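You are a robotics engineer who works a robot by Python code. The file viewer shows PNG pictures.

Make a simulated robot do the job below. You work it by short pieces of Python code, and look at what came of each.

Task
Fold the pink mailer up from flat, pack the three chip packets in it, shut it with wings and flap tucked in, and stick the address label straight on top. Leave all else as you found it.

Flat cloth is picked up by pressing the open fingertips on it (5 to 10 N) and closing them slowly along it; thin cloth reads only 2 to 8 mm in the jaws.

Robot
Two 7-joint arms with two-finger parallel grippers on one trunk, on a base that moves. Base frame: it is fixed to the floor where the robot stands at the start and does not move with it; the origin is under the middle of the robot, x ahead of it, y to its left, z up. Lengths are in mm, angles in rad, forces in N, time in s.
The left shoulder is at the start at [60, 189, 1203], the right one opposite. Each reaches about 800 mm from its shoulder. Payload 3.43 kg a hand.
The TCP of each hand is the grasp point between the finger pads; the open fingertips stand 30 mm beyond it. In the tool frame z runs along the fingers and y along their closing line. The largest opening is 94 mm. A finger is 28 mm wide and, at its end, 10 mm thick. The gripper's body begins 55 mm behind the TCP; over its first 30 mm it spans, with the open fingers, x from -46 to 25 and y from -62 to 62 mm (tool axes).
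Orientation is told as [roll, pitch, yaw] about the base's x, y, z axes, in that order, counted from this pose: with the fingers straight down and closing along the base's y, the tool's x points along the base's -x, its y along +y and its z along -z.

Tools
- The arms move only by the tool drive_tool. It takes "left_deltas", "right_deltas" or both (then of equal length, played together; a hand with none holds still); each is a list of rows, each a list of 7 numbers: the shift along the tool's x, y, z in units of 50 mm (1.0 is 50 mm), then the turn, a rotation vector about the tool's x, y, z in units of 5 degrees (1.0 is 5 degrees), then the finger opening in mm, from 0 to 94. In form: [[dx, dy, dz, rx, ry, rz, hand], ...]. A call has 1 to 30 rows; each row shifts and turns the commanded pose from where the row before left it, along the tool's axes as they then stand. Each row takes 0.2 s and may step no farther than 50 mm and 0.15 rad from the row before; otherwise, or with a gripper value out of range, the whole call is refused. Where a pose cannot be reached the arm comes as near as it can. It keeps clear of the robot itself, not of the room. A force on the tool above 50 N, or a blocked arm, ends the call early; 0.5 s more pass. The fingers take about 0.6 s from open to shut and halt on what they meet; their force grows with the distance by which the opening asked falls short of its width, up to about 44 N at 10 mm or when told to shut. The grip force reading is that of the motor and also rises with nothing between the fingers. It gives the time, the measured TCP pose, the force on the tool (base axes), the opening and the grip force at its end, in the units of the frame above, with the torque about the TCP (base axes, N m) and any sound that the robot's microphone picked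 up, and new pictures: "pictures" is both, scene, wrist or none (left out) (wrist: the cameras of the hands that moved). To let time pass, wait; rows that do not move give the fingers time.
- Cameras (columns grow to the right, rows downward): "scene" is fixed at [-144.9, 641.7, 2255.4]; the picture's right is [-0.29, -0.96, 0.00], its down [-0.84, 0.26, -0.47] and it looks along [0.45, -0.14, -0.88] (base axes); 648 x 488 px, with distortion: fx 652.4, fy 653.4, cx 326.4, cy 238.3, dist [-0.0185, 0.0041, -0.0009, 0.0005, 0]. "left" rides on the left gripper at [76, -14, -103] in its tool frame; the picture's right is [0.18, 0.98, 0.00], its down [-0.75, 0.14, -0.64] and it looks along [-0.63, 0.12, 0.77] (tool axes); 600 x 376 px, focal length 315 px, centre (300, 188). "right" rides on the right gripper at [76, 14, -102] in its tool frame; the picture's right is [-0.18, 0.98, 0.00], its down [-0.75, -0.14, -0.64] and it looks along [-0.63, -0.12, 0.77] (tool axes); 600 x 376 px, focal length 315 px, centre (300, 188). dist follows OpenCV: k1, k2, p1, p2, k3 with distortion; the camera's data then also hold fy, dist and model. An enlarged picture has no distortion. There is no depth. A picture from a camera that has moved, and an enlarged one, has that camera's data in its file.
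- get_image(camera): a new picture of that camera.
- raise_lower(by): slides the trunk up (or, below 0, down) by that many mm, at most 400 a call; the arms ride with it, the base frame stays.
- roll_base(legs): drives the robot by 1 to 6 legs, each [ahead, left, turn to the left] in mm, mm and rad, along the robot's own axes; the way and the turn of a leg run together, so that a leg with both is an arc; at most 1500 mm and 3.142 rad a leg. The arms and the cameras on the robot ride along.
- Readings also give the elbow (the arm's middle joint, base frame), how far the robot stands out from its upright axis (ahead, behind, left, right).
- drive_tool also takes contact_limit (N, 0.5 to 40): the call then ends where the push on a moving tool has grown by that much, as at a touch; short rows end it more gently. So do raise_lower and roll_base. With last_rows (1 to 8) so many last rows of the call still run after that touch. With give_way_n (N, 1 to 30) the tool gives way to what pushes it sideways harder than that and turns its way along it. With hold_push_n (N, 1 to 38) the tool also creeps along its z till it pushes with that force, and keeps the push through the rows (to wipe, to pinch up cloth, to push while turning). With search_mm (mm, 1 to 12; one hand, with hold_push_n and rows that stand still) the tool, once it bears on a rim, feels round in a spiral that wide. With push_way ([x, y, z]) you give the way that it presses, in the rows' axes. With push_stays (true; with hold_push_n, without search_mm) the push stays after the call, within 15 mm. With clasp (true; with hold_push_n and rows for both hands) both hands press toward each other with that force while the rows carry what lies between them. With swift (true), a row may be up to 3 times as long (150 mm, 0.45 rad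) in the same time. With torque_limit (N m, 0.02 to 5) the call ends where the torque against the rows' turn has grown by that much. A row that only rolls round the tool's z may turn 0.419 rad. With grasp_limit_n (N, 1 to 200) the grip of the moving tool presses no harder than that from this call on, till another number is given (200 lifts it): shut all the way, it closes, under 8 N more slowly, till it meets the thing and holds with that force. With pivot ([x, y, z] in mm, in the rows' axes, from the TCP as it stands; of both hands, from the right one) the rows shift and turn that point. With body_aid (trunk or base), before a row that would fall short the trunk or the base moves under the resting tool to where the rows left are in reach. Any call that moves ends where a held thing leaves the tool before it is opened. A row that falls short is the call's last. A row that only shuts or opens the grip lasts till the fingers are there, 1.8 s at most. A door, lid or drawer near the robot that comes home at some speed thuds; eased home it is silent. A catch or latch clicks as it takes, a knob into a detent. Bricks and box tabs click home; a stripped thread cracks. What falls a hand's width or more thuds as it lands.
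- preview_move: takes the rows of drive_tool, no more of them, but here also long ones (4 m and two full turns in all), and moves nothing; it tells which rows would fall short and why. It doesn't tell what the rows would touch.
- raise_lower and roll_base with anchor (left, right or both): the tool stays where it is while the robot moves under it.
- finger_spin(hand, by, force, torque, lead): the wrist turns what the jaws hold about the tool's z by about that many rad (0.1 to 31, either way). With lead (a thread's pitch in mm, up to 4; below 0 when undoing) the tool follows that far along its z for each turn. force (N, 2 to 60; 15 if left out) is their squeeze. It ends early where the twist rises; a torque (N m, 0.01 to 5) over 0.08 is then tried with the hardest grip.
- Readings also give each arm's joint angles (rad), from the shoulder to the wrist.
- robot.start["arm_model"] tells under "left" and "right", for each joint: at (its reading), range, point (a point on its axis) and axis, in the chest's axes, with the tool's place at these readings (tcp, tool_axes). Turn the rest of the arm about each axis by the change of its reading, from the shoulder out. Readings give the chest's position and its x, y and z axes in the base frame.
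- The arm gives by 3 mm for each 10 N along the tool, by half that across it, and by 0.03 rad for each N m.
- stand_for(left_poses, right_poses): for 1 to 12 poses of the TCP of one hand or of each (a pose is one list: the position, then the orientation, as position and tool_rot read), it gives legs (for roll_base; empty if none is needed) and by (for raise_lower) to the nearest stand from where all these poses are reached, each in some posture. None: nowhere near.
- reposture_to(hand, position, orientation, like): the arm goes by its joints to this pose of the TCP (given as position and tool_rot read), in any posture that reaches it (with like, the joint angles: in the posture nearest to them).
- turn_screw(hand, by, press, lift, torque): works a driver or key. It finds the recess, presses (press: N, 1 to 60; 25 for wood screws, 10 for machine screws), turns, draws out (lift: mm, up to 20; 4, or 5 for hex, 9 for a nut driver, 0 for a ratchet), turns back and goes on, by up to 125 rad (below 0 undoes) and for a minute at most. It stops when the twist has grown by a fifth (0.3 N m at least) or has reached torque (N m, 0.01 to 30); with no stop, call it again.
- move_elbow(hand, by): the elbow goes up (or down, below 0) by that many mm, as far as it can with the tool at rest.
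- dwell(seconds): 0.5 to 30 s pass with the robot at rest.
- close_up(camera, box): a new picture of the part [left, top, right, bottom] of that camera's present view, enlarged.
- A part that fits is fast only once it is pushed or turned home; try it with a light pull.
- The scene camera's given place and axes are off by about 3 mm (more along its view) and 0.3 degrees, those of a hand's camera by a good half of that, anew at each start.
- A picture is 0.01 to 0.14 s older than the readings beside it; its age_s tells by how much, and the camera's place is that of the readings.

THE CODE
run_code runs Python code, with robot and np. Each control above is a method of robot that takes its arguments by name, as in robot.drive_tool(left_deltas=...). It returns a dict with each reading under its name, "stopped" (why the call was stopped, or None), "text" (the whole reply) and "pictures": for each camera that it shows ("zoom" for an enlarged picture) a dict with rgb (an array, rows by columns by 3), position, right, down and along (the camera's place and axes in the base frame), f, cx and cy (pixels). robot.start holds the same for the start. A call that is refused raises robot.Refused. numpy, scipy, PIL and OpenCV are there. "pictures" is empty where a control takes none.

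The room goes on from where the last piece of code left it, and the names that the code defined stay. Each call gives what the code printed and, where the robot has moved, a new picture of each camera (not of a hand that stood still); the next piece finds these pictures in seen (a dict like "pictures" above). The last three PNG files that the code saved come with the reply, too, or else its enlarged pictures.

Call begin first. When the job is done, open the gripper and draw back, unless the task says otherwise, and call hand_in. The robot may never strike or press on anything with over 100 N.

Request:
begin()

```text
The code runs in /workdir/runs/start0.
t: 0.0
left_position: [449.7, 314.3, 1052.6]
left_tool_rot: [-0.001, -0.003, 0.001]
left_force: [0.2, 0.1, -0.1]
left_moment: [0.02, 0.01, -0.01]
left_width: 93.9
left_grip_force: 0.0
left_joint angles: [0.312, 0.457, 0.29, 1.67, 0.0, 0.723, -0.312]
left_elbow: [253.3, 253.8, 1439.0]
right_position: [341.0, -75.1, 1112.4]
right_tool_rot: [0.0, 0.0, 0.0]
right_force: [0.2, 0.0, 0.2]
right_moment: [-0.03, 0.01, 0.0]
right_width: 94.3
right_grip_force: 0.2
right_joint angles: [-0.38, 0.061, 0.284, 2.07, 0.0, 0.726, 0.38]
right_elbow: [148.9, -148.7, 1498.3]
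trunk travel left (down, up): [-775.0, 215.0]
robot x, y, heading: [-1.1, 0.9, -0.006]
stands out: [501.0, 230.0, 377.0, 273.0]
chest position: [1.3, 1.0, 1202.9]
chest axes: [[1.0, 0.0, -0.0013], [0.0, 1.0, -0.0006], [0.0013, 0.0006, 1.0]]
at 0 s; pictures: scene, right, left
```

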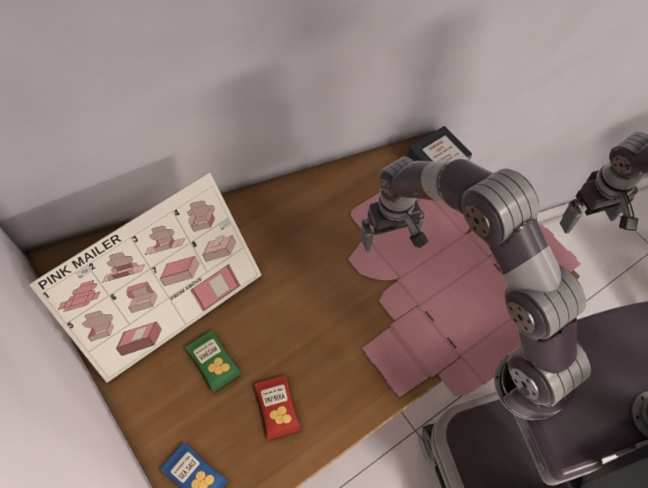

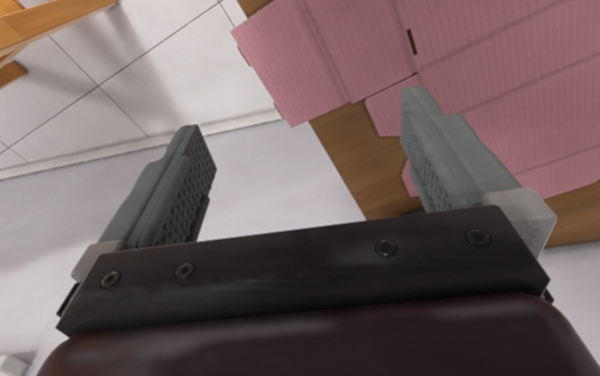

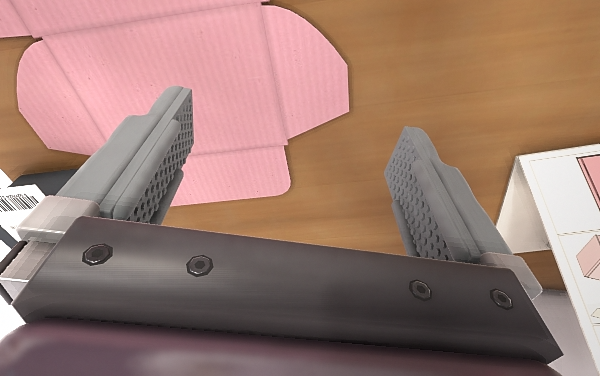

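```python
print(robot.start.keys())
print(robot.start['arm_model'])
for k,v in robot.start['pictures'].items():
    print(k,{a:b for a,b in v.items() if a!='rgb'})
r=robot.close_up(camera='scene',box=[20,165,270,390])
print(r['text'])
r=robot.close_up(camera='scene',box=[30,220,150,340])
r=robot.close_up(camera='scene',box=[130,170,260,300])
```

```text
dict_keys(['stopped', 'text', 't', 'left_position', 'left_tool_rot', 'left_force', 'left_moment', 'left_width', 'left_grip_force', 'left_joint angles', 'left_elbow', 'right_position', 'right_tool_rot', 'right_force', 'right_moment', 'right_width', 'right_grip_force', 'right_joint angles', 'right_elbow', 'trunk travel left (down, up)', 'robot x, y, heading', 'stands out', 'chest position', 'chest axes', 'pictures', 'arm_model'])
{'left': {'at': [0.31241, 0.45763, 0.29025, 1.6708, 0.00017, 0.72239, -0.31241], 'range': [[-2.25147, 2.25147], [-0.31416, 2.70526], [-0.45379, 1.65806], [0.03491, 2.56563], [-2.86234, 2.86234], [-2.00713, 0.95993], [-3.00197, 3.00197]], 'point': [[58.5, 188.1, -99.4], [58.4, 188.1, 0.6], [124.9, 209.5, 143.1], [251.7, 250.5, 236.1], [331.0, 276.1, 194.3], [447.0, 313.5, 56.6], [447.2, 313.6, -13.4]], 'axis': [[-0.0013, -0.0006, 1.0], [-0.3073, 0.9516, 0.0002], [-0.3073, 0.9516, 0.0002], [-0.3073, 0.9516, 0.0002], [-0.6306, -0.2038, 0.7489], [-0.3074, 0.9516, 0.0001], [-0.0019, -0.0007, 1.0]], 'slides': [False, False, False, False, False, False, False], 'tcp': [447.4, 313.7, -148.4], 'tool_axes': [[-1.0, 0.0, -0.0019], [0.0, 1.0, 0.0007], [0.0019, 0.0007, -1.0]]}, 'right': {'at': [-0.37978, 0.06074, 0.28501, 2.06979, -0.00017, 0.72588, 0.37996], 'range': [[-2.25147, 2.25147], [-0.31416, 2.70526], [-0.45379, 1.65806], [0.03491, 2.56563], [-2.86234, 2.86234], [-2.00713, 0.95993], [-3.00197, 3.00197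]], 'point': [[58.5, -189.5, -99.6], [58.4, -189.6, 0.4], [67.1, -186.1, 158.8], [147.2, -154.2, 296.6], [224.7, -123.2, 255.0], [338.3, -77.9, 117.7], [338.4, -77.8, 47.7]], 'axis': [[0.0013, 0.0006, -1.0], [-0.3707, 0.9287, 0.0001], [-0.3707, 0.9287, 0.0001], [-0.3707, 0.9287, 0.0001], [0.6177, 0.2466, -0.7467], [-0.3709, 0.9287, 0.0], [0.0016, 0.0006, -1.0]], 'slides': [False, False, False, False, False, False, False], 'tcp': [338.6, -77.7, -87.3], 'tool_axes': [[-1.0, 0.0, -0.0016], [-0.0001, 1.0, 0.0006], [0.0016, 0.0006, -1.0]]}}
scene {'position': array([-144.9,  641.7, 2255.4]), 'right': array([-0.2936, -0.9559,  0.    ]), 'down': array([-0.8432,  0.2589, -0.4712]), 'along': array([ 0.4505, -0.1383, -0.882 ]), 'f': 652.4, 'cx': 326.4, 'cy': 238.3, 'fy': 653.4, 'dist': array([-0.0185,  0.0041, -0.0009,  0.0005,  0.    ]), 'model': 'radial', 'age_s': 0.041}
right {'position': array([ 266.3,  -62.6, 1215.7]), 'right': array([ 1.855e-01,  9.826e-01, -6.000e-04]), 'down': array([ 0.755 , -0.1421,  0.6402]), 'along': array([ 0.6289, -0.1192, -0.7683]), 'f': 314.8, 'cx': 300.0, 'cy': 188.0, 'age_s': 0.024}
left {'position': array([ 374.8,  299.9, 1155.2]), 'right': array([-0.1841,  0.9829, -0.0021]), 'down': array([0.754 , 0.1426, 0.6412]), 'along': array([ 0.6306,  0.1164, -0.7674]), 'f': 314.8, 'cx': 300.0, 'cy': 188.0, 'age_s': 0.04}
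2.16 times; it has an f, cx and cy of its own
at 0 s; pictures: 002_zoom.png, 003_zoom.png, 004_zoom.png
```

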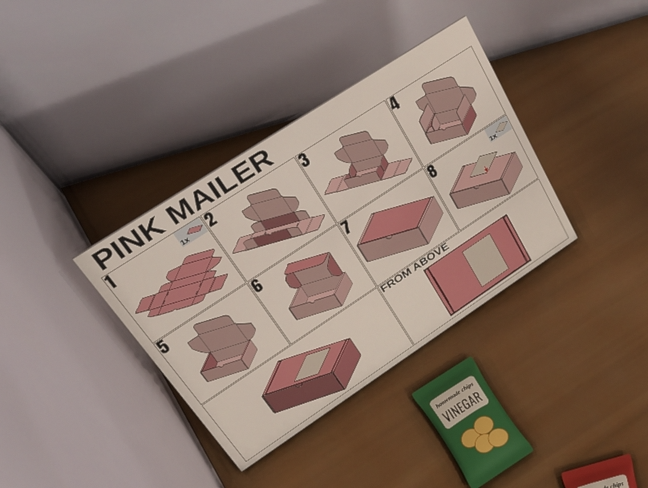

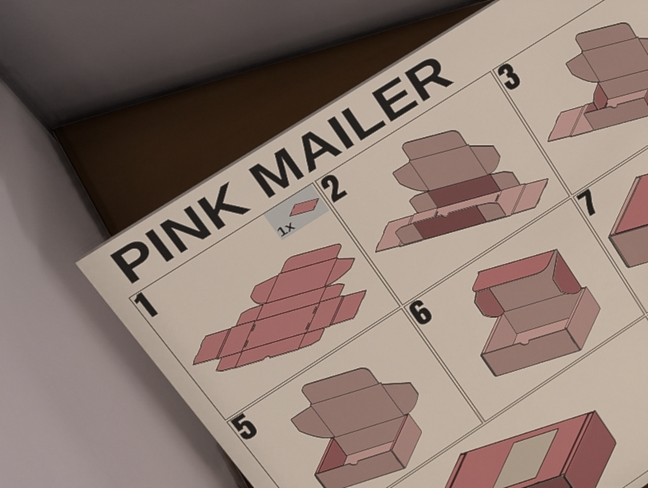

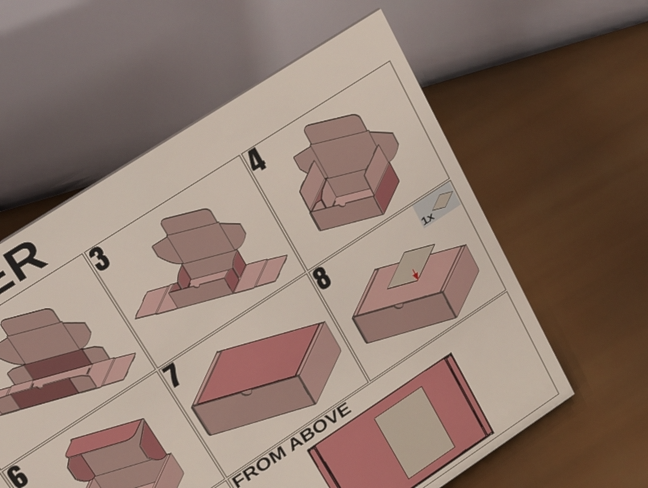

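```python
from PIL import Image
def zoomgrid(cam,boxes,name):
    ims=[robot.close_up(camera=cam,box=b)['pictures']['zoom']['rgb'] for b in boxes]
    h=max(i.shape[0] for i in ims)
    ims=[np.pad(i,((0,h-i.shape[0]),(0,0),(0,0))) for i in ims]
    Image.fromarray(np.hstack(ims).astype(np.uint8)).save(name)
zoomgrid('scene',[[45,255,135,322],[85,228,175,295]],'a.png')
zoomgrid('scene',[[125,200,215,267],[165,182,255,249]],'b.png')
zoomgrid('scene',[[75,275,165,342],[160,230,260,320]],'c.png')
```

```text
at 0 s; pictures: a.png, b.png, c.png
```

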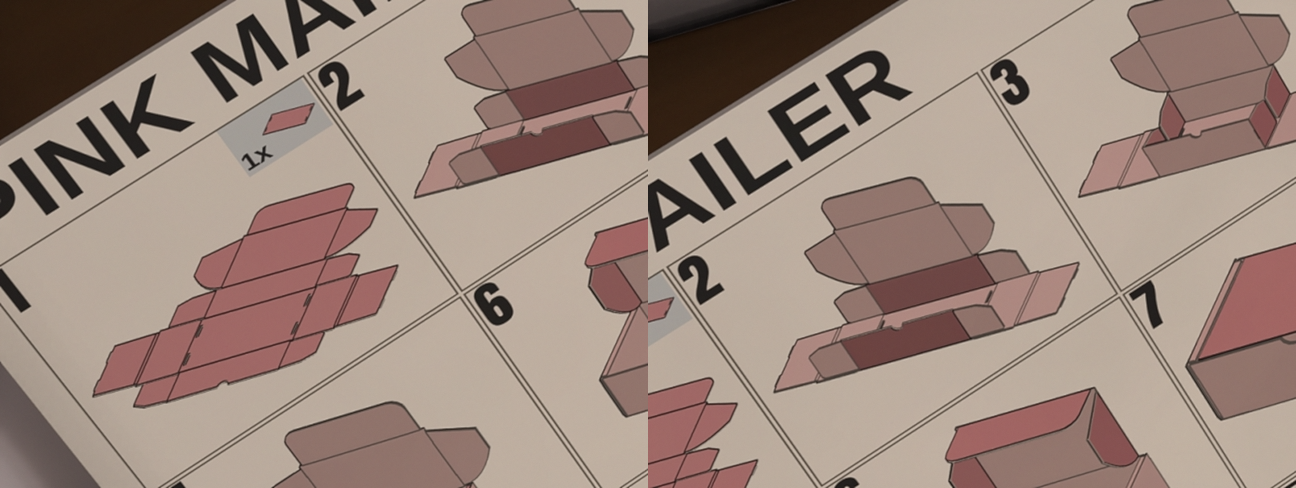

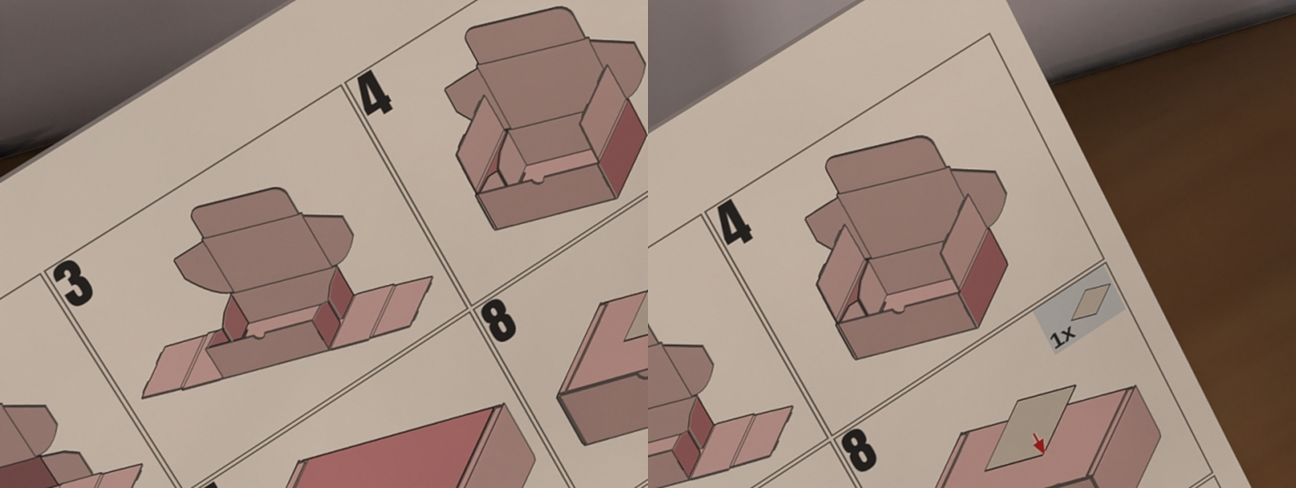

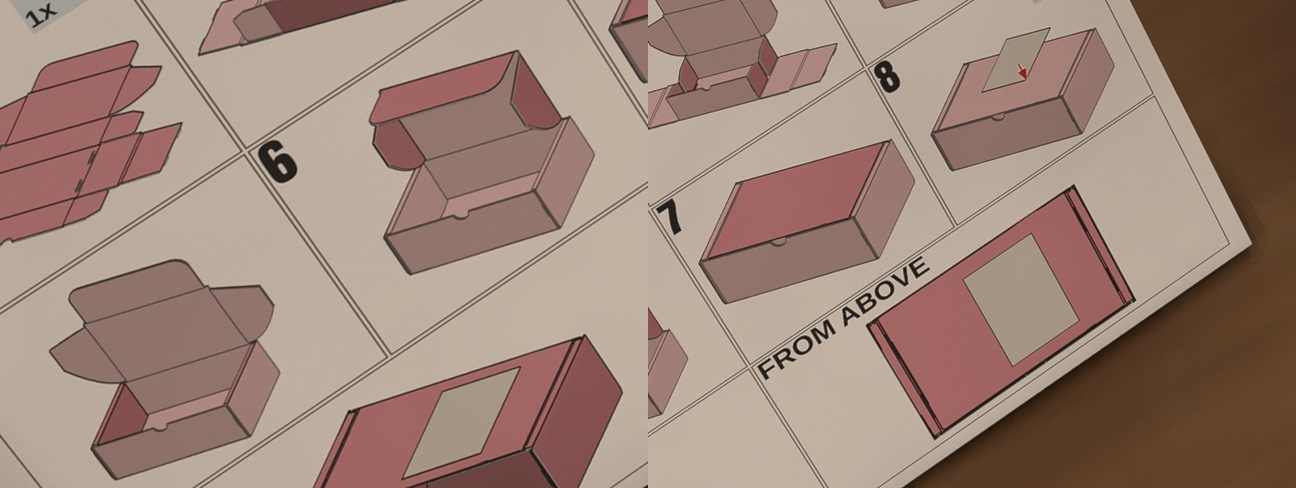

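```python
import cv2, json
from scipy.spatial.transform import Rotation as Rot, Slerp
from PIL import ImageDraw
np.set_printoptions(precision=3,suppress=True)
R0=np.diag([-1.,1,-1])
def rpy2R(rpy): return Rot.from_euler('xyz',rpy).as_matrix()@R0
def R2rpy(R): return Rot.from_matrix(R@R0.T).as_euler('xyz')
def RX(d): return Rot.from_euler('x',d,degrees=True).as_matrix()
def RY(d): return Rot.from_euler('y',d,degrees=True).as_matrix()
def RZ(d): return Rot.from_euler('z',d,degrees=True).as_matrix()
def A(*a): return np.array(a,float)
def unit(v): v=np.array(v,float); return v/np.linalg.norm(v)
ST={'last':robot.start}
def upd(r):
    if 'left_position' in r: ST['last']=r
    return r
def pose(h):
    r=ST['last']; return np.array(r[h+'_position'],float), rpy2R(r[h+'_tool_rot'])
def ray(c,u,v):
    if 'dist' in c and c.get('dist') is not None:
        K=np.array([[c['f'],0,c['cx']],[0,c.get('fy',c['f']),c['cy']],[0,0,1]])
        x,y=cv2.undistortPoints(np.array([[[u,v]]],float),K,np.array(c['dist']))[0,0]
    else:
        x=(u-c['cx'])/c['f']; y=(v-c['cy'])/c.get('fy',c['f'])
    return np.array(c['position']), unit(np.array(c['along'])+x*np.array(c['right'])+y*np.array(c['down']))
def onz(c,u,v,z):
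    o,d=ray(c,u,v); return o+d*(z-o[2])/d[2]
def proj(c,P):
    P=np.atleast_2d(np.array(P,float))-np.array(c['position'])
    z=P@np.array(c['along']); x=P@np.array(c['right'])/z; y=P@np.array(c['down'])/z
    if 'dist' in c and c.get('dist') is not None:
        k1,k2,p1,p2,k3=c['dist']; r2=x*x+y*y; s=1+k1*r2+k2*r2**2+k3*r2**3
        x,y=x*s+2*p1*x*y+p2*(r2+2*x*x), y*s+p1*(r2+2*y*y)+2*p2*x*y
    return np.stack([c['f']*x+c['cx'],c.get('fy',c['f'])*y+c['cy']],1)
def tri(obs):
    M=np.zeros((3,3));b=np.zeros(3);rs=[]
    for c,u,v in obs:
        o,d=ray(c,u,v);Q=np.eye(3)-np.outer(d,d);M+=Q;b+=Q@o;rs.append((o,Q))
    p=np.linalg.solve(M,b)
    return p,[round(float(np.linalg.norm(Q@(p-o))),1) for o,Q in rs]
S0=robot.start['pictures']
print(tri([(S0['scene'],349,258),(S0['left'],349,65)]))
print(tri([(S0['scene'],579,262),(S0['right'],231,32)]))
zoomgrid('scene',[[400,115,490,182],[340,170,600,410]],'a.png')
zoomgrid('scene',[[140,320,320,488]],'b.png')
```

```text
(array([491.815, 376.127, 834.176]), [20.7, 20.7])
(array([ 346.154, -161.   ,  811.24 ]), [0.1, 0.1])
at 0 s; pictures: a.png, b.png
```

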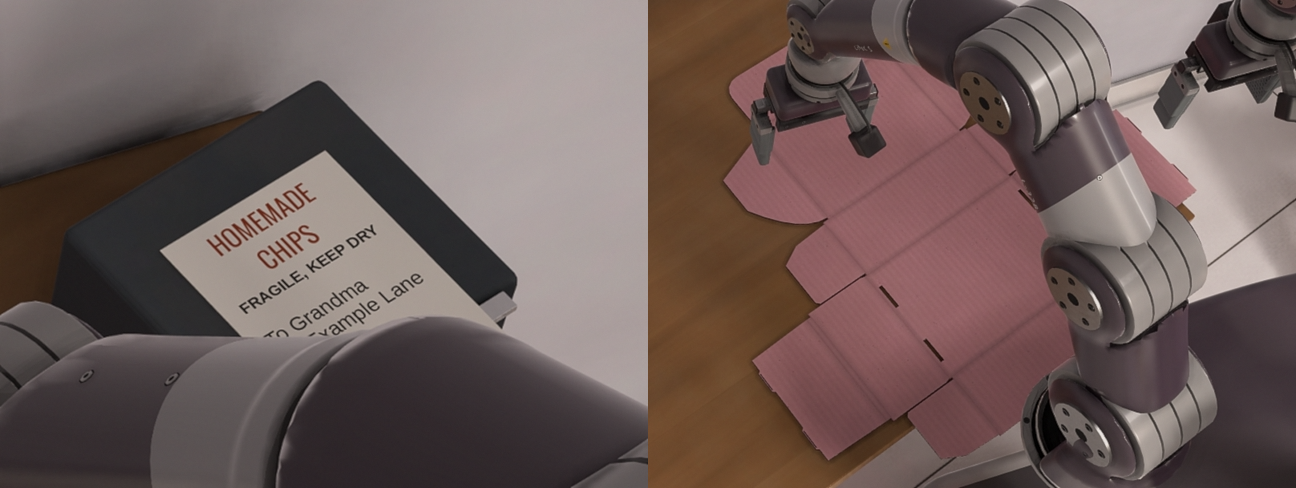

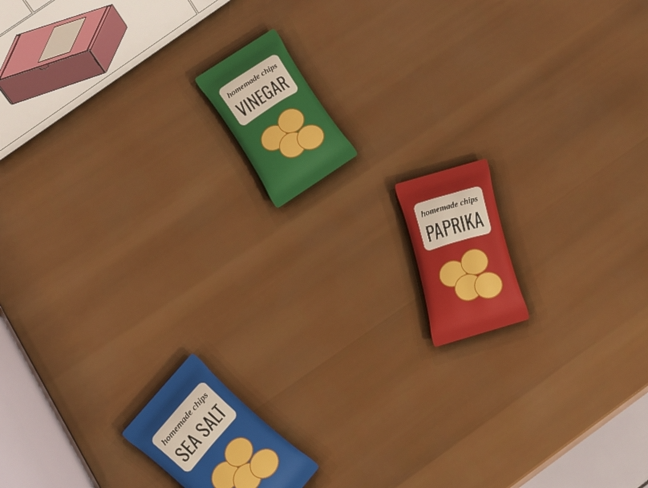

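```python
CMD={h:[*pose(h),94.0] for h in('left','right')}
def sync(h=None):
    for k in ([h] if h else ['left','right']):
        p,R=pose(k); CMD[k][0]=p; CMD[k][1]=R
def rows_from(start,poses):
    p,R,g=start; rows=[]
    for p2,R2,g2 in poses:
        d=R.T@(np.array(p2)-p)/50; rv=np.degrees(Rot.from_matrix(R.T@R2).as_rotvec())/5
        rows.append([*map(float,d),*map(float,rv),float(np.clip(g2,0,94))]); p,R=np.array(p2,float),R2
    return rows
def fill(cur,w):
    w=list(w)+[None]*(3-len(w))
    return [np.array(cur[0] if w[0] is None else w[0],float),cur[1] if w[1] is None else w[1],cur[2] if w[2] is None else w[2]]
def plan(L=None,Rr=None,step=30,astep=6):
    W={'left':L,'right':Rr}; W={h:([w] if isinstance(w,tuple) else list(w)) for h,w in W.items() if w is not None}
    m=max(len(w) for w in W.values())
    cur={h:list(CMD[h]) for h in W}; out={h:[] for h in W}
    for i in range(m):
        tg={h:(fill(cur[h],W[h][i]) if i<len(W[h]) else cur[h]) for h in W}
        n=1
        for h in W:
            n=max(n,int(np.ceil(np.linalg.norm(tg[h][0]-cur[h][0])/step-1e-6)),int(np.ceil(np.degrees(Rot.from_matrix(cur[h][1].T@tg[h][1]).magnitude())/astep-1e-6)))
        for h in W:
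            rv=Rot.from_matrix(cur[h][1].T@tg[h][1]).as_rotvec()
            for k in range(1,n+1):
                t=k/n
                out[h].append([cur[h][0]+(tg[h][0]-cur[h][0])*t,cur[h][1]@Rot.from_rotvec(rv*t).as_matrix(),tg[h][2]])
            cur[h]=tg[h]
    return out
def brief(r,hs=('left','right')):
    s=f"t={r['t']} stop={r['stopped']}"
    for h in hs:
        e=np.array(r[h+'_position'])-CMD[h][0]; ea=np.degrees(Rot.from_matrix(CMD[h][1].T@rpy2R(r[h+'_tool_rot'])).magnitude())
        s+=f"\n  {h}: p={r[h+'_position']} rpy={np.round(np.degrees(r[h+'_tool_rot']),1)} err={np.round(e,1)} {ea:.1f}deg F={r[h+'_force']} w={r[h+'_width']} g={r[h+'_grip_force']}"
    known=('t:','left_','right_','trunk','robot x','stands','chest')
    ex=[l for l in r['text'].split('\n') if not l.startswith(known)]
    if ex: s+='\n  TEXT: '+' | '.join(ex)
    print(s)
def mv(L=None,Rr=None,step=30,astep=6,quiet=False,**kw):
    out=plan(L,Rr,step,astep); n=len(next(iter(out.values())))
    for i in range(0,n,30):
        args={h+'_deltas':rows_from(CMD[h],out[h][i:i+30]) for h in out}
        r=upd(robot.drive_tool(**args,**kw))
        for h in out: CMD[h]=list(out[h][i:i+30][-1])
        if r['stopped']: break
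    if not quiet or r['stopped']: brief(r,tuple(out))
    if r['stopped']:
        for h in out: sync(h)
    return r
def prev(L=None,Rr=None,step=60,astep=15):
    out=plan(L,Rr,step,astep)
    r=robot.preview_move(**{h+'_deltas':rows_from(CMD[h],out[h]) for h in out})
    print(r['text']); return r
prev(L=(A(300,620,1120),RZ(45)@R0))
r=mv(L=(A(300,620,1120),RZ(45)@R0))
print(r['text'])
```

```text
left hand would fall short: row 5, 6 (row 5: joint 6 at its end (1 is at the shoulder); short by 7.0 mm and 0.017 rad; the last pose is in reach with the trunk moved by 50.0 mm; with body_aid the robot looks for a place from which the rows are in reach)
t=4.6 stop=None
  left: p=[327.3, 562.5, 1108.5] rpy=[ 0.  -0.1 36.5] err=[ 27.3 -57.5 -11.5] 8.5deg F=[-0.1, -0.2, -0.8] w=93.9 g=0.0
  TEXT: left hand out of reach, approached as far as the arm can: row 10 (row 10: joint 6 at its end (1 is at the shoulder); short by 8.0 mm and 0.017 rad) | left joints allow a turn about the tool's z of: [2.618, -3.316]
t: 4.6
left_position: [327.3, 562.5, 1108.5]
left_tool_rot: [0.0, -0.002, 0.637]
left_force: [-0.1, -0.2, -0.8]
left_moment: [0.01, 0.01, -0.02]
left_width: 93.9
left_grip_force: 0.0
left_joint angles: [0.948, 0.56, 0.141, 1.468, 0.002, 0.97, -0.311]
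left_elbow: [186.8, 364.3, 1437.4]
left hand out of reach, approached as far as the arm can: row 10 (row 10: joint 6 at its end (1 is at the shoulder); short by 8.0 mm and 0.017 rad)
right_position: [340.8, -74.7, 1112.7]
right_tool_rot: [-0.002, 0.0, 0.0]
right_force: [0.3, 0.1, 0.7]
right_moment: [0.01, 0.03, -0.02]
right_width: 94.3
right_grip_force: 0.0
right_joint angles: [-0.379, 0.044, 0.325, 2.047, 0.0, 0.728, 0.379]
right_elbow: [148.9, -148.7, 1498.3]
left joints allow a turn about the tool's z of: [2.618, -3.316]
trunk travel left (down, up): [-775.0, 215.0]
robot x, y, heading: [-1.1, 0.9, -0.006]
stands out: [394.0, 230.0, 620.0, 273.0]
chest position: [1.2, 2.5, 1205.6]
chest axes: [[1.0, 0.0, -0.0009], [0.0, 1.0, -0.0013], [0.0009, 0.0013, 1.0]]
at 5 s; pictures: scene, left
```

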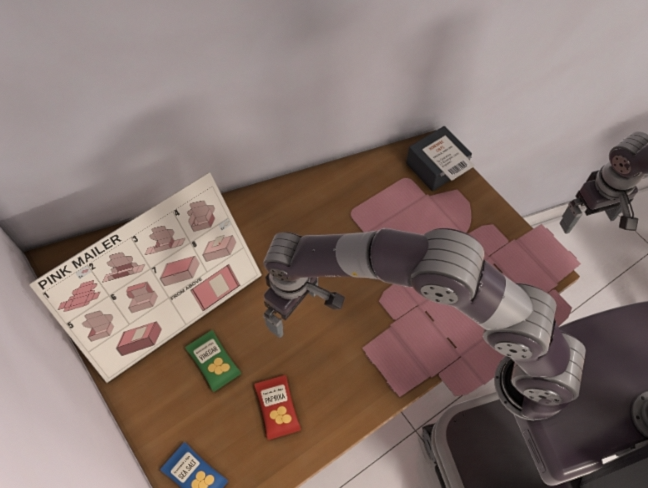

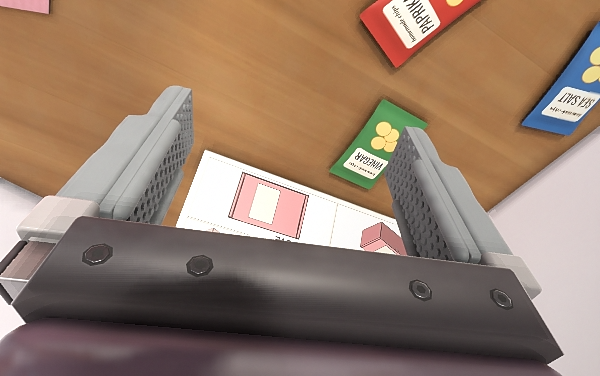

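```python
sync()
prev(L=(A(130,580,1080),RZ(80)@R0))
r=mv(L=(A(130,580,1080),RZ(80)@R0))
z1=robot.close_up(camera='scene',box=[335,165,600,410])['pictures']['zoom']
Image.fromarray(z1['rgb']).save('a.png')
z2=robot.close_up(camera='scene',box=[395,118,490,195])['pictures']['zoom']
Image.fromarray(z2['rgb']).save('b.png')
print({a:b for a,b in z1.items() if a!='rgb'},z1['rgb'].shape)
```

```text
every row is in reach
t=6.8 stop=None
  left: p=[128.6, 576.6, 1079.1] rpy=[-0.2 -0.2 80. ] err=[-1.4 -3.4 -0.9] 0.2deg F=[0.1, -0.8, -0.1] w=93.9 g=0.0
  TEXT: left joints allow a turn about the tool's z of: [2.967, -2.967]
{'position': array([-144.9,  641.7, 2255.4]), 'right': array([-0.294, -0.956,  0.   ]), 'down': array([-0.843,  0.259, -0.471]), 'along': array([ 0.451, -0.138, -0.882]), 'f': 1295.0, 'cx': 42.7, 'cy': 145.4, 'age_s': 0.045} (488, 648, 3)
at 7 s; pictures: scene, left, a.png, b.png
```

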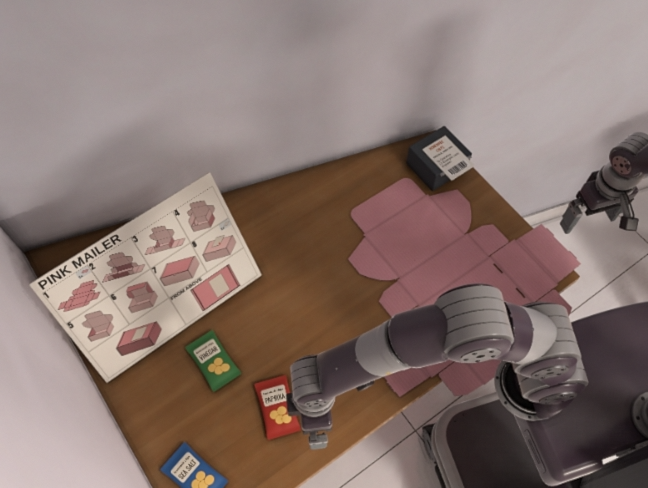

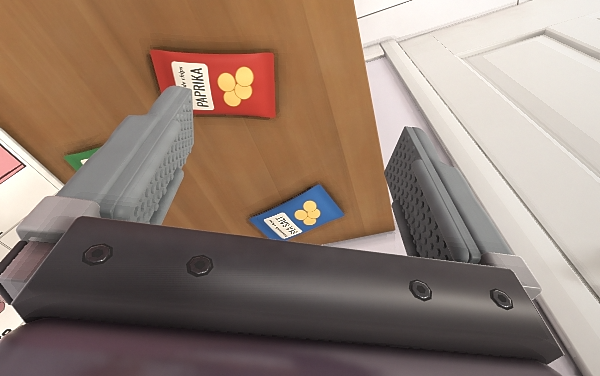

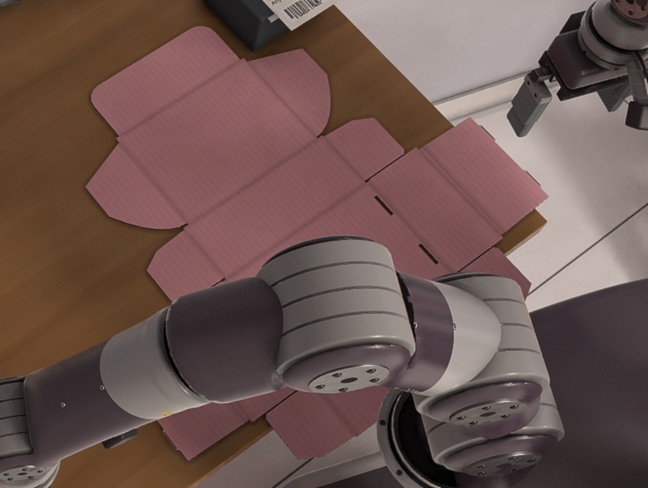

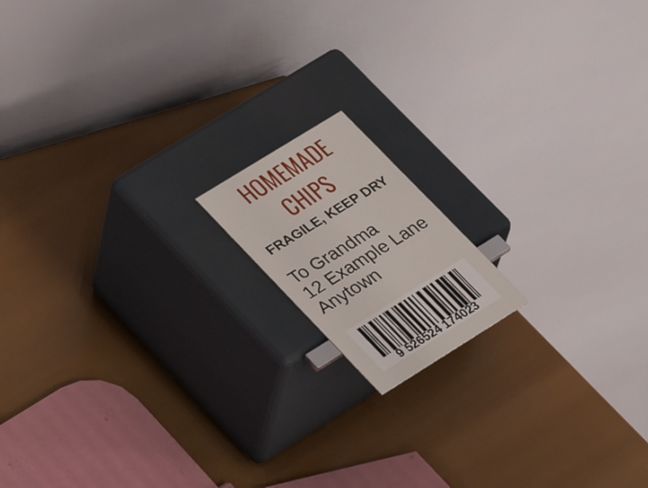

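```python
def ortho(c,z,xr,yr,s=1.5,grid=50,name=None):
    # image: up=+x, left=+y
    H=int((xr[1]-xr[0])*s);W=int((yr[1]-yr[0])*s)
    X=xr[1]-(np.arange(H)+.5)/s;Y=yr[1]-(np.arange(W)+.5)/s
    P=np.stack([np.repeat(X,W),np.tile(Y,H),np.full(H*W,z)],1)
    uv=proj(c,P).reshape(H,W,2).astype(np.float32)
    im=cv2.remap(np.ascontiguousarray(c['rgb']),uv[...,0],uv[...,1],cv2.INTER_CUBIC)
    I=Image.fromarray(im);d=ImageDraw.Draw(I,'RGBA')
    if grid:
        for x in range(int(np.ceil(xr[0]/grid))*grid,int(xr[1]),grid):
            v=(xr[1]-x)*s;d.line([0,v,W,v],fill=(0,255,255,50));d.text((2,v),str(x),fill=(255,255,0))
        for y in range(int(np.ceil(yr[0]/grid))*grid,int(yr[1]),grid):
            u=(yr[1]-y)*s;d.line([u,0,u,H],fill=(0,255,255,50));d.text((u+1,2),str(y),fill=(255,255,0))
    if name: I.save(name)
    return I
print(tri([(S0['scene'],349,258),(S0['left'],349,112)]))
print(tri([(S0['scene'],362,347),(S0['left'],349,112)]))
print(tri([(S0['scene'],541,224),(S0['right'],291,127)]))
ortho(seen['scene'],811,(50,850),(-300,1100),s=0.9,name='a.png')
ortho(z1,811,(130,730),(-230,480),s=1.5,name='b.png')
ortho(S0['scene'],811,(130,730),(-230,480),s=1.5,name='c.png')
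```

```text
(array([517.844, 381.697, 832.332]), [3.6, 3.6])
(array([379.159, 392.29 , 896.671]), [109.4, 109.4])
(array([ 470.868, -113.836,  824.096]), [4.4, 4.4])
at 7 s; pictures: a.png, b.png, c.png
```

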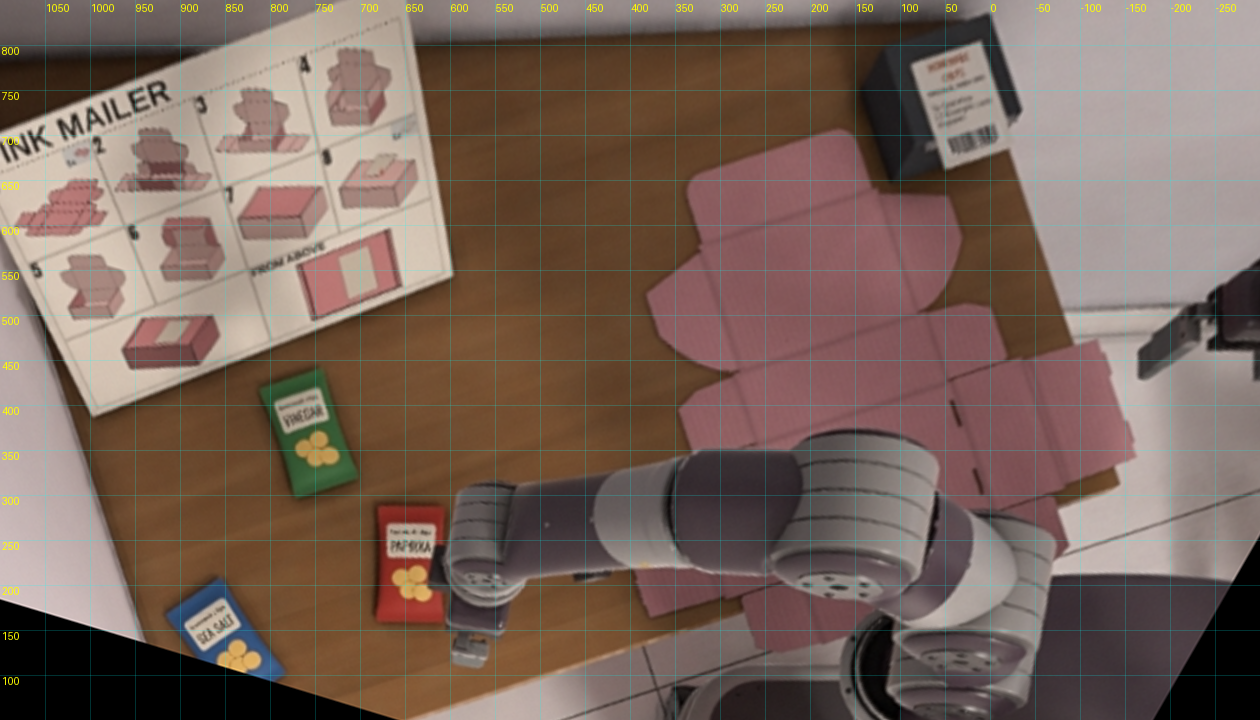

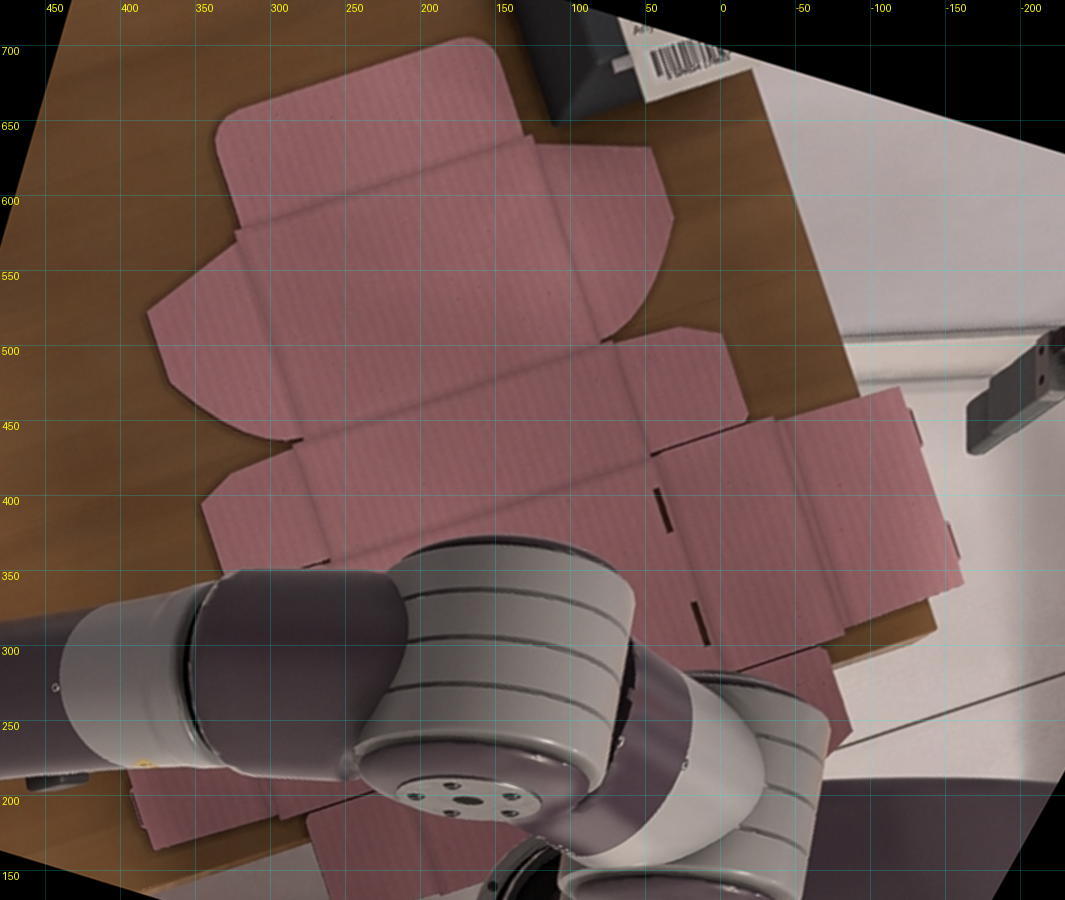

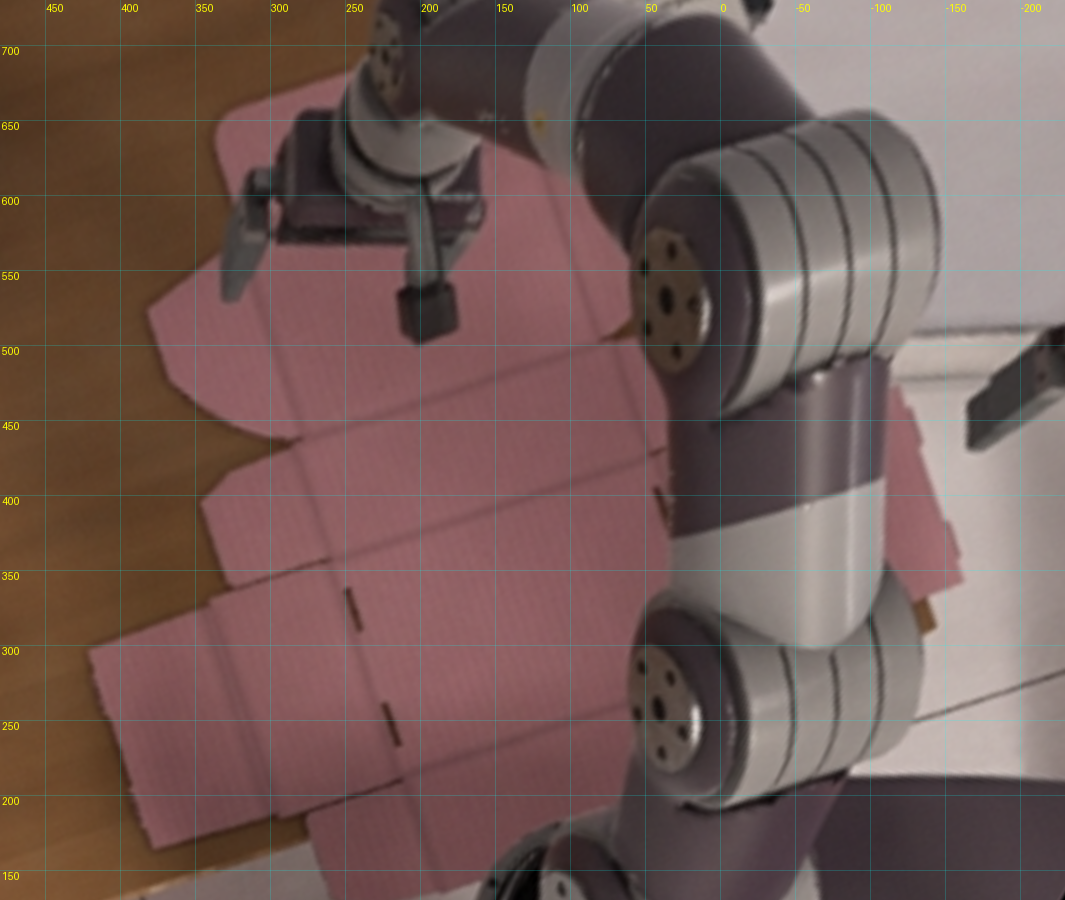

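```python
AM=robot.start['arm_model']
def fk(h,q,full=False):
    m=AM[h];R=np.eye(3);t=np.zeros(3);pts=[];axs=[]
    for i in range(7):
        a=unit(m['axis'][i]);p=np.array(m['point'][i])
        pts.append(R@p+t);axs.append(R@a)
        Ri=Rot.from_rotvec(a*(q[i]-m['at'][i])).as_matrix()
        t=t+R@(p-Ri@p);R=R@Ri
    P=R@np.array(m['tcp'])+t; RR=R@np.array(m['tool_axes']).T
    return (P,RR,np.array(pts),np.array(axs)) if full else (P,RR)
def chest():
    r=ST['last'];return np.array(r['chest position']),np.array(r['chest axes']).T
cp,cR=chest()
for h in AM:
    P,RR=fk(h,ST['last'][h+'_joint angles']);print(cp+cR@P,pose(h)[0],np.degrees(Rot.from_matrix((cR@RR).T@pose(h)[1]).magnitude()))
def ik(h,p,R,q0=None,ch=None,it=100):
    cp,cR=ch or chest();p=cR.T@(np.array(p)-cp);R=cR.T@R
    q=np.array(q0 if q0 is not None else ST['last'][h+'_joint angles'],float);lo,hi=np.array(AM[h]['range']).T
    lo=lo+.02;hi=hi-.02
    for k in range(it):
        P,RR,pts,axs=fk(h,q,True)
        e=np.r_[(p-P)/300,Rot.from_matrix(R@RR.T).as_rotvec()]
        if np.linalg.norm(e)<5e-4:break
        J=np.vstack([np.cross(axs,P-pts).T/300,axs.T]);w=np.ones(7)
        for _ in range(3):
            Jw=J*w;dq=Jw.T@np.linalg.solve(Jw@Jw.T+1e-3*np.eye(6),e)
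            b=((q<=lo+1e-6)&(dq<0))|((q>=hi-1e-6)&(dq>0))
            if not b.any():break
            w[b]=0
        q=np.clip(q+dq*min(1,.3/np.abs(dq).max()),lo,hi)
    return q,np.linalg.norm(e[:3])*300,np.degrees(np.linalg.norm(e[3:]))
tg=(A(270,110,1060),RZ(18)@RY(10)@R0)
print(ik('right',*tg)); prev(Rr=tg)
```

```text
[ 129.053  577.062 1079.794] [ 128.6  576.6 1079.1] 0.30158106217455993
[ 339.465  -76.144 1114.064] [ 341.6  -76.3 1114.4] 0.07574041355280466
(array([-0.9  ,  0.407,  0.311,  1.725,  0.13 ,  0.849,  0.493]), np.float64(0.0030416186863034237), np.float64(0.0002762091857489403))
every row is in reach
at 7 s; pictures: scene
```

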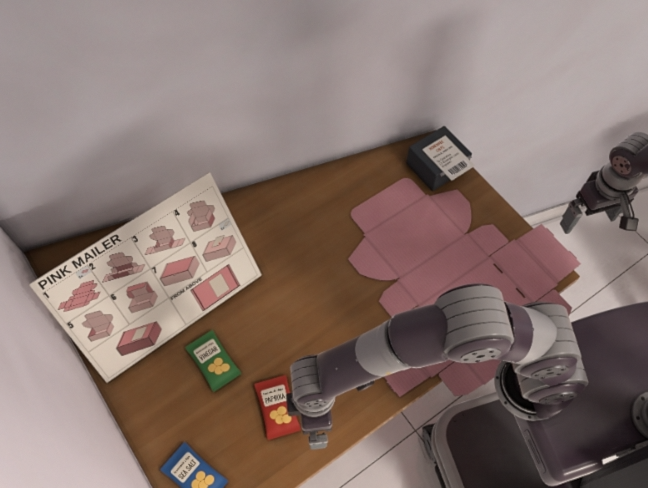

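```python
sync()
r=mv(Rr=(A(270,60,1060),RZ(18)@RY(10)@R0))
c1=robot.get_image(camera='right')['pictures']['right']
Image.fromarray(c1['rgb']).resize((1200,752),Image.LANCZOS).save('a.png')
r=mv(Rr=(A(270,-60,1060),RZ(18)@RY(10)@R0))
c2=robot.get_image(camera='right')['pictures']['right']
Image.fromarray(c2['rgb']).resize((1200,752),Image.LANCZOS).save('b.png')
```

```text
t=8.5 stop=None
  right: p=[269.1, 61.1, 1061.8] rpy=[-0.1 10.3 18. ] err=[-0.9  1.1  1.8] 0.3deg F=[-0.7, 0.0, 0.1] w=94.3 g=0.1
  TEXT: right joints allow a turn about the tool's z of: [2.443, -3.316]
t=9.7 stop=None
  right: p=[269.3, -59.8, 1061.3] rpy=[ 0.5  9.9 18. ] err=[-0.7  0.2  1.3] 0.5deg F=[0.5, 0.6, 0.1] w=94.3 g=0.1
  TEXT: right joints allow a turn about the tool's z of: [2.793, -3.142]
at 10 s; pictures: scene, right, a.png, b.png
```

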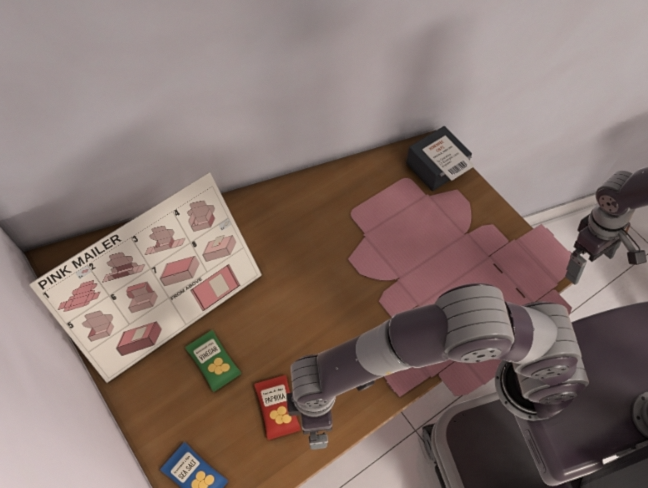

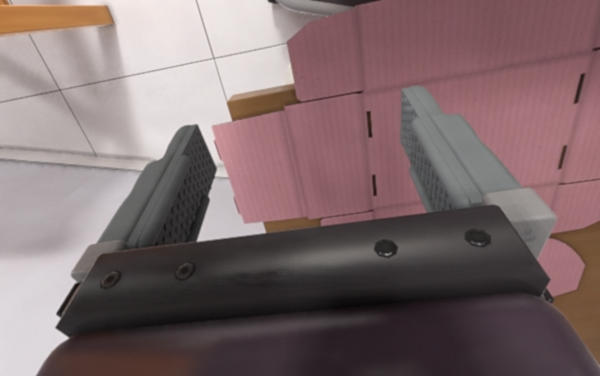

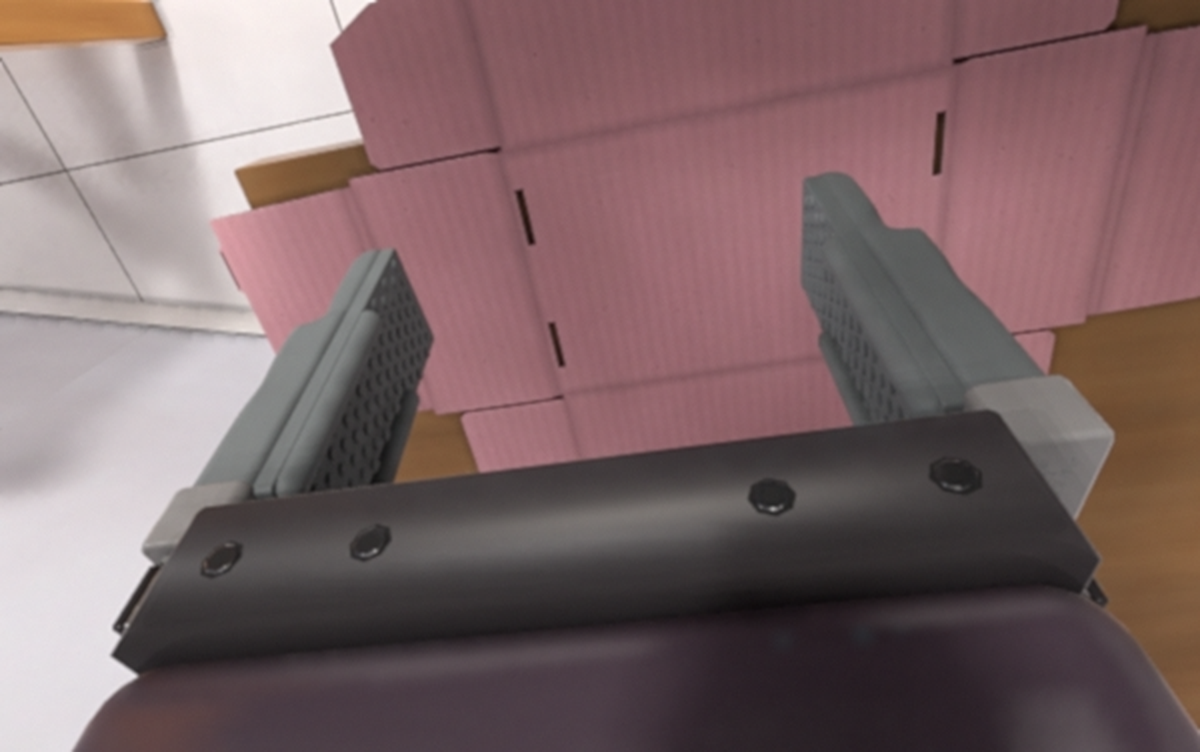

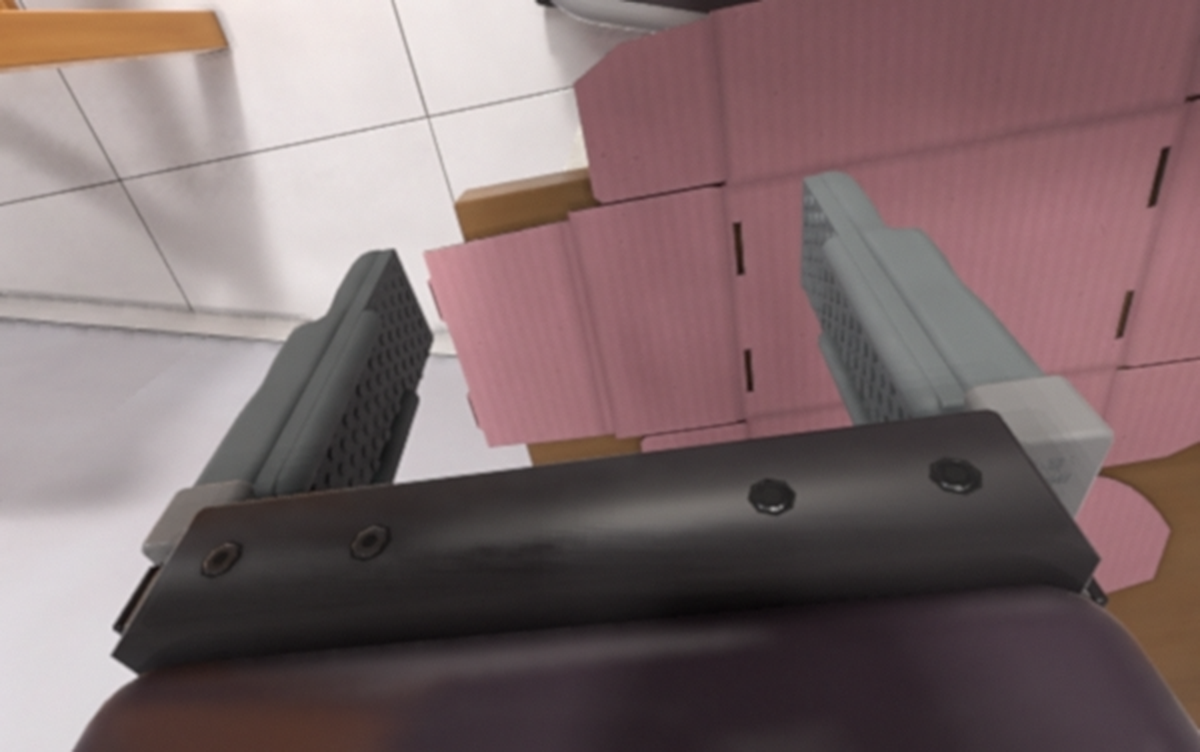

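```python
def h2(c,u,v): return (c,u/2-.25,v/2-.25)
for a,b in [((526,217),(739,248)),((557,344),(748,370)),((939,143),(1159,177)),((500,151),(724,185)),((955,62),(1187,99)),((213,219),(425,252))]:
    print(tri([h2(c1,*a),h2(c2,*b)]))
print(tri([h2(c1,526,217),h2(c2,739,248),(z1,429,254)]))
print(tri([h2(c1,557,344),h2(c2,748,370),(z1,383,205)]))
print(tri([h2(c1,213,219),h2(c2,425,252),(z1,549,198)]))
```

```text
(array([314.169,  18.536, 834.558]), [0.2, 0.2])
(array([389.891,  42.917, 833.422]), [0.4, 0.4])
(array([246.779, 221.934, 837.002]), [0.4, 0.4])
(array([281.613,   2.524, 834.391]), [0.2, 0.2])
(array([210.762, 215.7  , 835.436]), [0.2, 0.2])
(array([ 341.359, -156.427,  832.199]), [0.4, 0.4])
(array([312.852,  18.981, 829.622]), [2.7, 2.9, 5.4])
(array([388.262,  43.896, 830.694]), [2.6, 3.1, 5.6])
(array([ 338.59 , -155.374,  830.388]), [3.1, 3.8, 6.9])
at 10 s; pictures: none, as the robot has not moved
```

```python
r=mv(Rr=[(A(300,100,1000),RZ(18)@R0,0),(A(320,118,890),RZ(18)@R0,0),(None,None,0)])
c3=robot.get_image(camera='right')['pictures']['right']
r=mv(Rr=(A(320,118,850),RZ(18)@R0,0),step=2,contact_limit=3)
r=upd(robot.dwell(seconds=0.5));brief(r,('right',))
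```

```text
t=12.9 stop=None
  right: p=[319.5, 119.7, 892.4] rpy=[ 0.1 -0.1 18.2] err=[-0.5  1.7  2.4] 0.2deg F=[0.2, -0.3, -0.6] w=0.0 g=30.4
  TEXT: right joints allow a turn about the tool's z of: [2.443, -3.491]
t=15.6 stop=stopped in row 11 (right hand): the force on the tool changed by as much as was asked; the commanded pose now lies on the row's line, as far along as the tool got
  right: p=[317.5, 118.9, 872.9] rpy=[ 0.1 -0.1 18.2] err=[-2.5  0.9 22.9] 0.2deg F=[0.7, 0.6, -0.1] w=0.0 g=30.4
  TEXT: right joints allow a turn about the tool's z of: [2.443, -3.491] | stopped in row 11 (right hand): the force on the tool changed by as much as was asked; the commanded pose now lies on the row's line, as far along as the tool got
t=16.1 stop=None
  right: p=[317.5, 118.9, 873.0] rpy=[ 0.1 -0.1 18.2] err=[0.  0.  0.1] 0.0deg F=[0.9, 0.7, 0.3] w=0.0 g=29.8
at 16 s; pictures: scene, right
```

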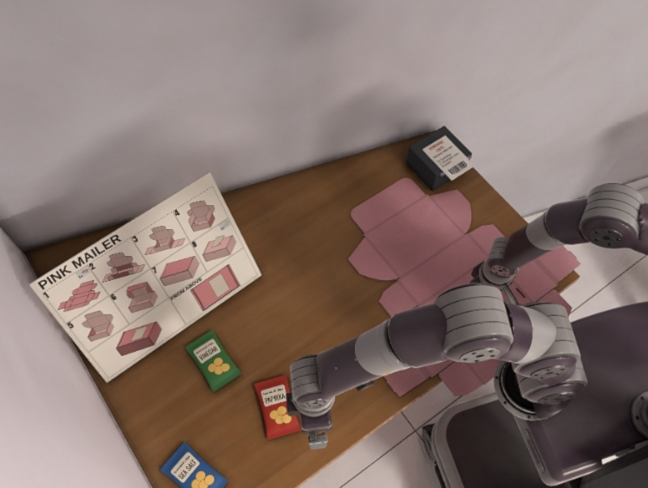

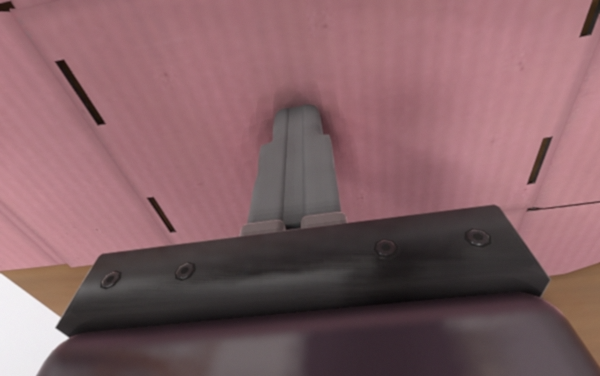

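```python
for i in range(14):
    p=CMD['right'][0]-A(0,0,1)
    r=mv(Rr=[(p,),(p,),(p,)],quiet=True)
    print(np.round(p,1),r['right_position'],r['right_force'])
    if r['right_force'][2]>5: break
```

```text
[317.5 118.9 871.9] [317.5, 118.8, 872.8] [-1.1, -0.5, 2.2]
[317.5 118.9 870.9] [317.5, 118.8, 872.8] [-0.2, 1.4, 4.1]
[317.5 118.9 869.9] [317.5, 118.7, 872.7] [-1.5, 0.9, 6.4]
at 18 s; pictures: scene
```

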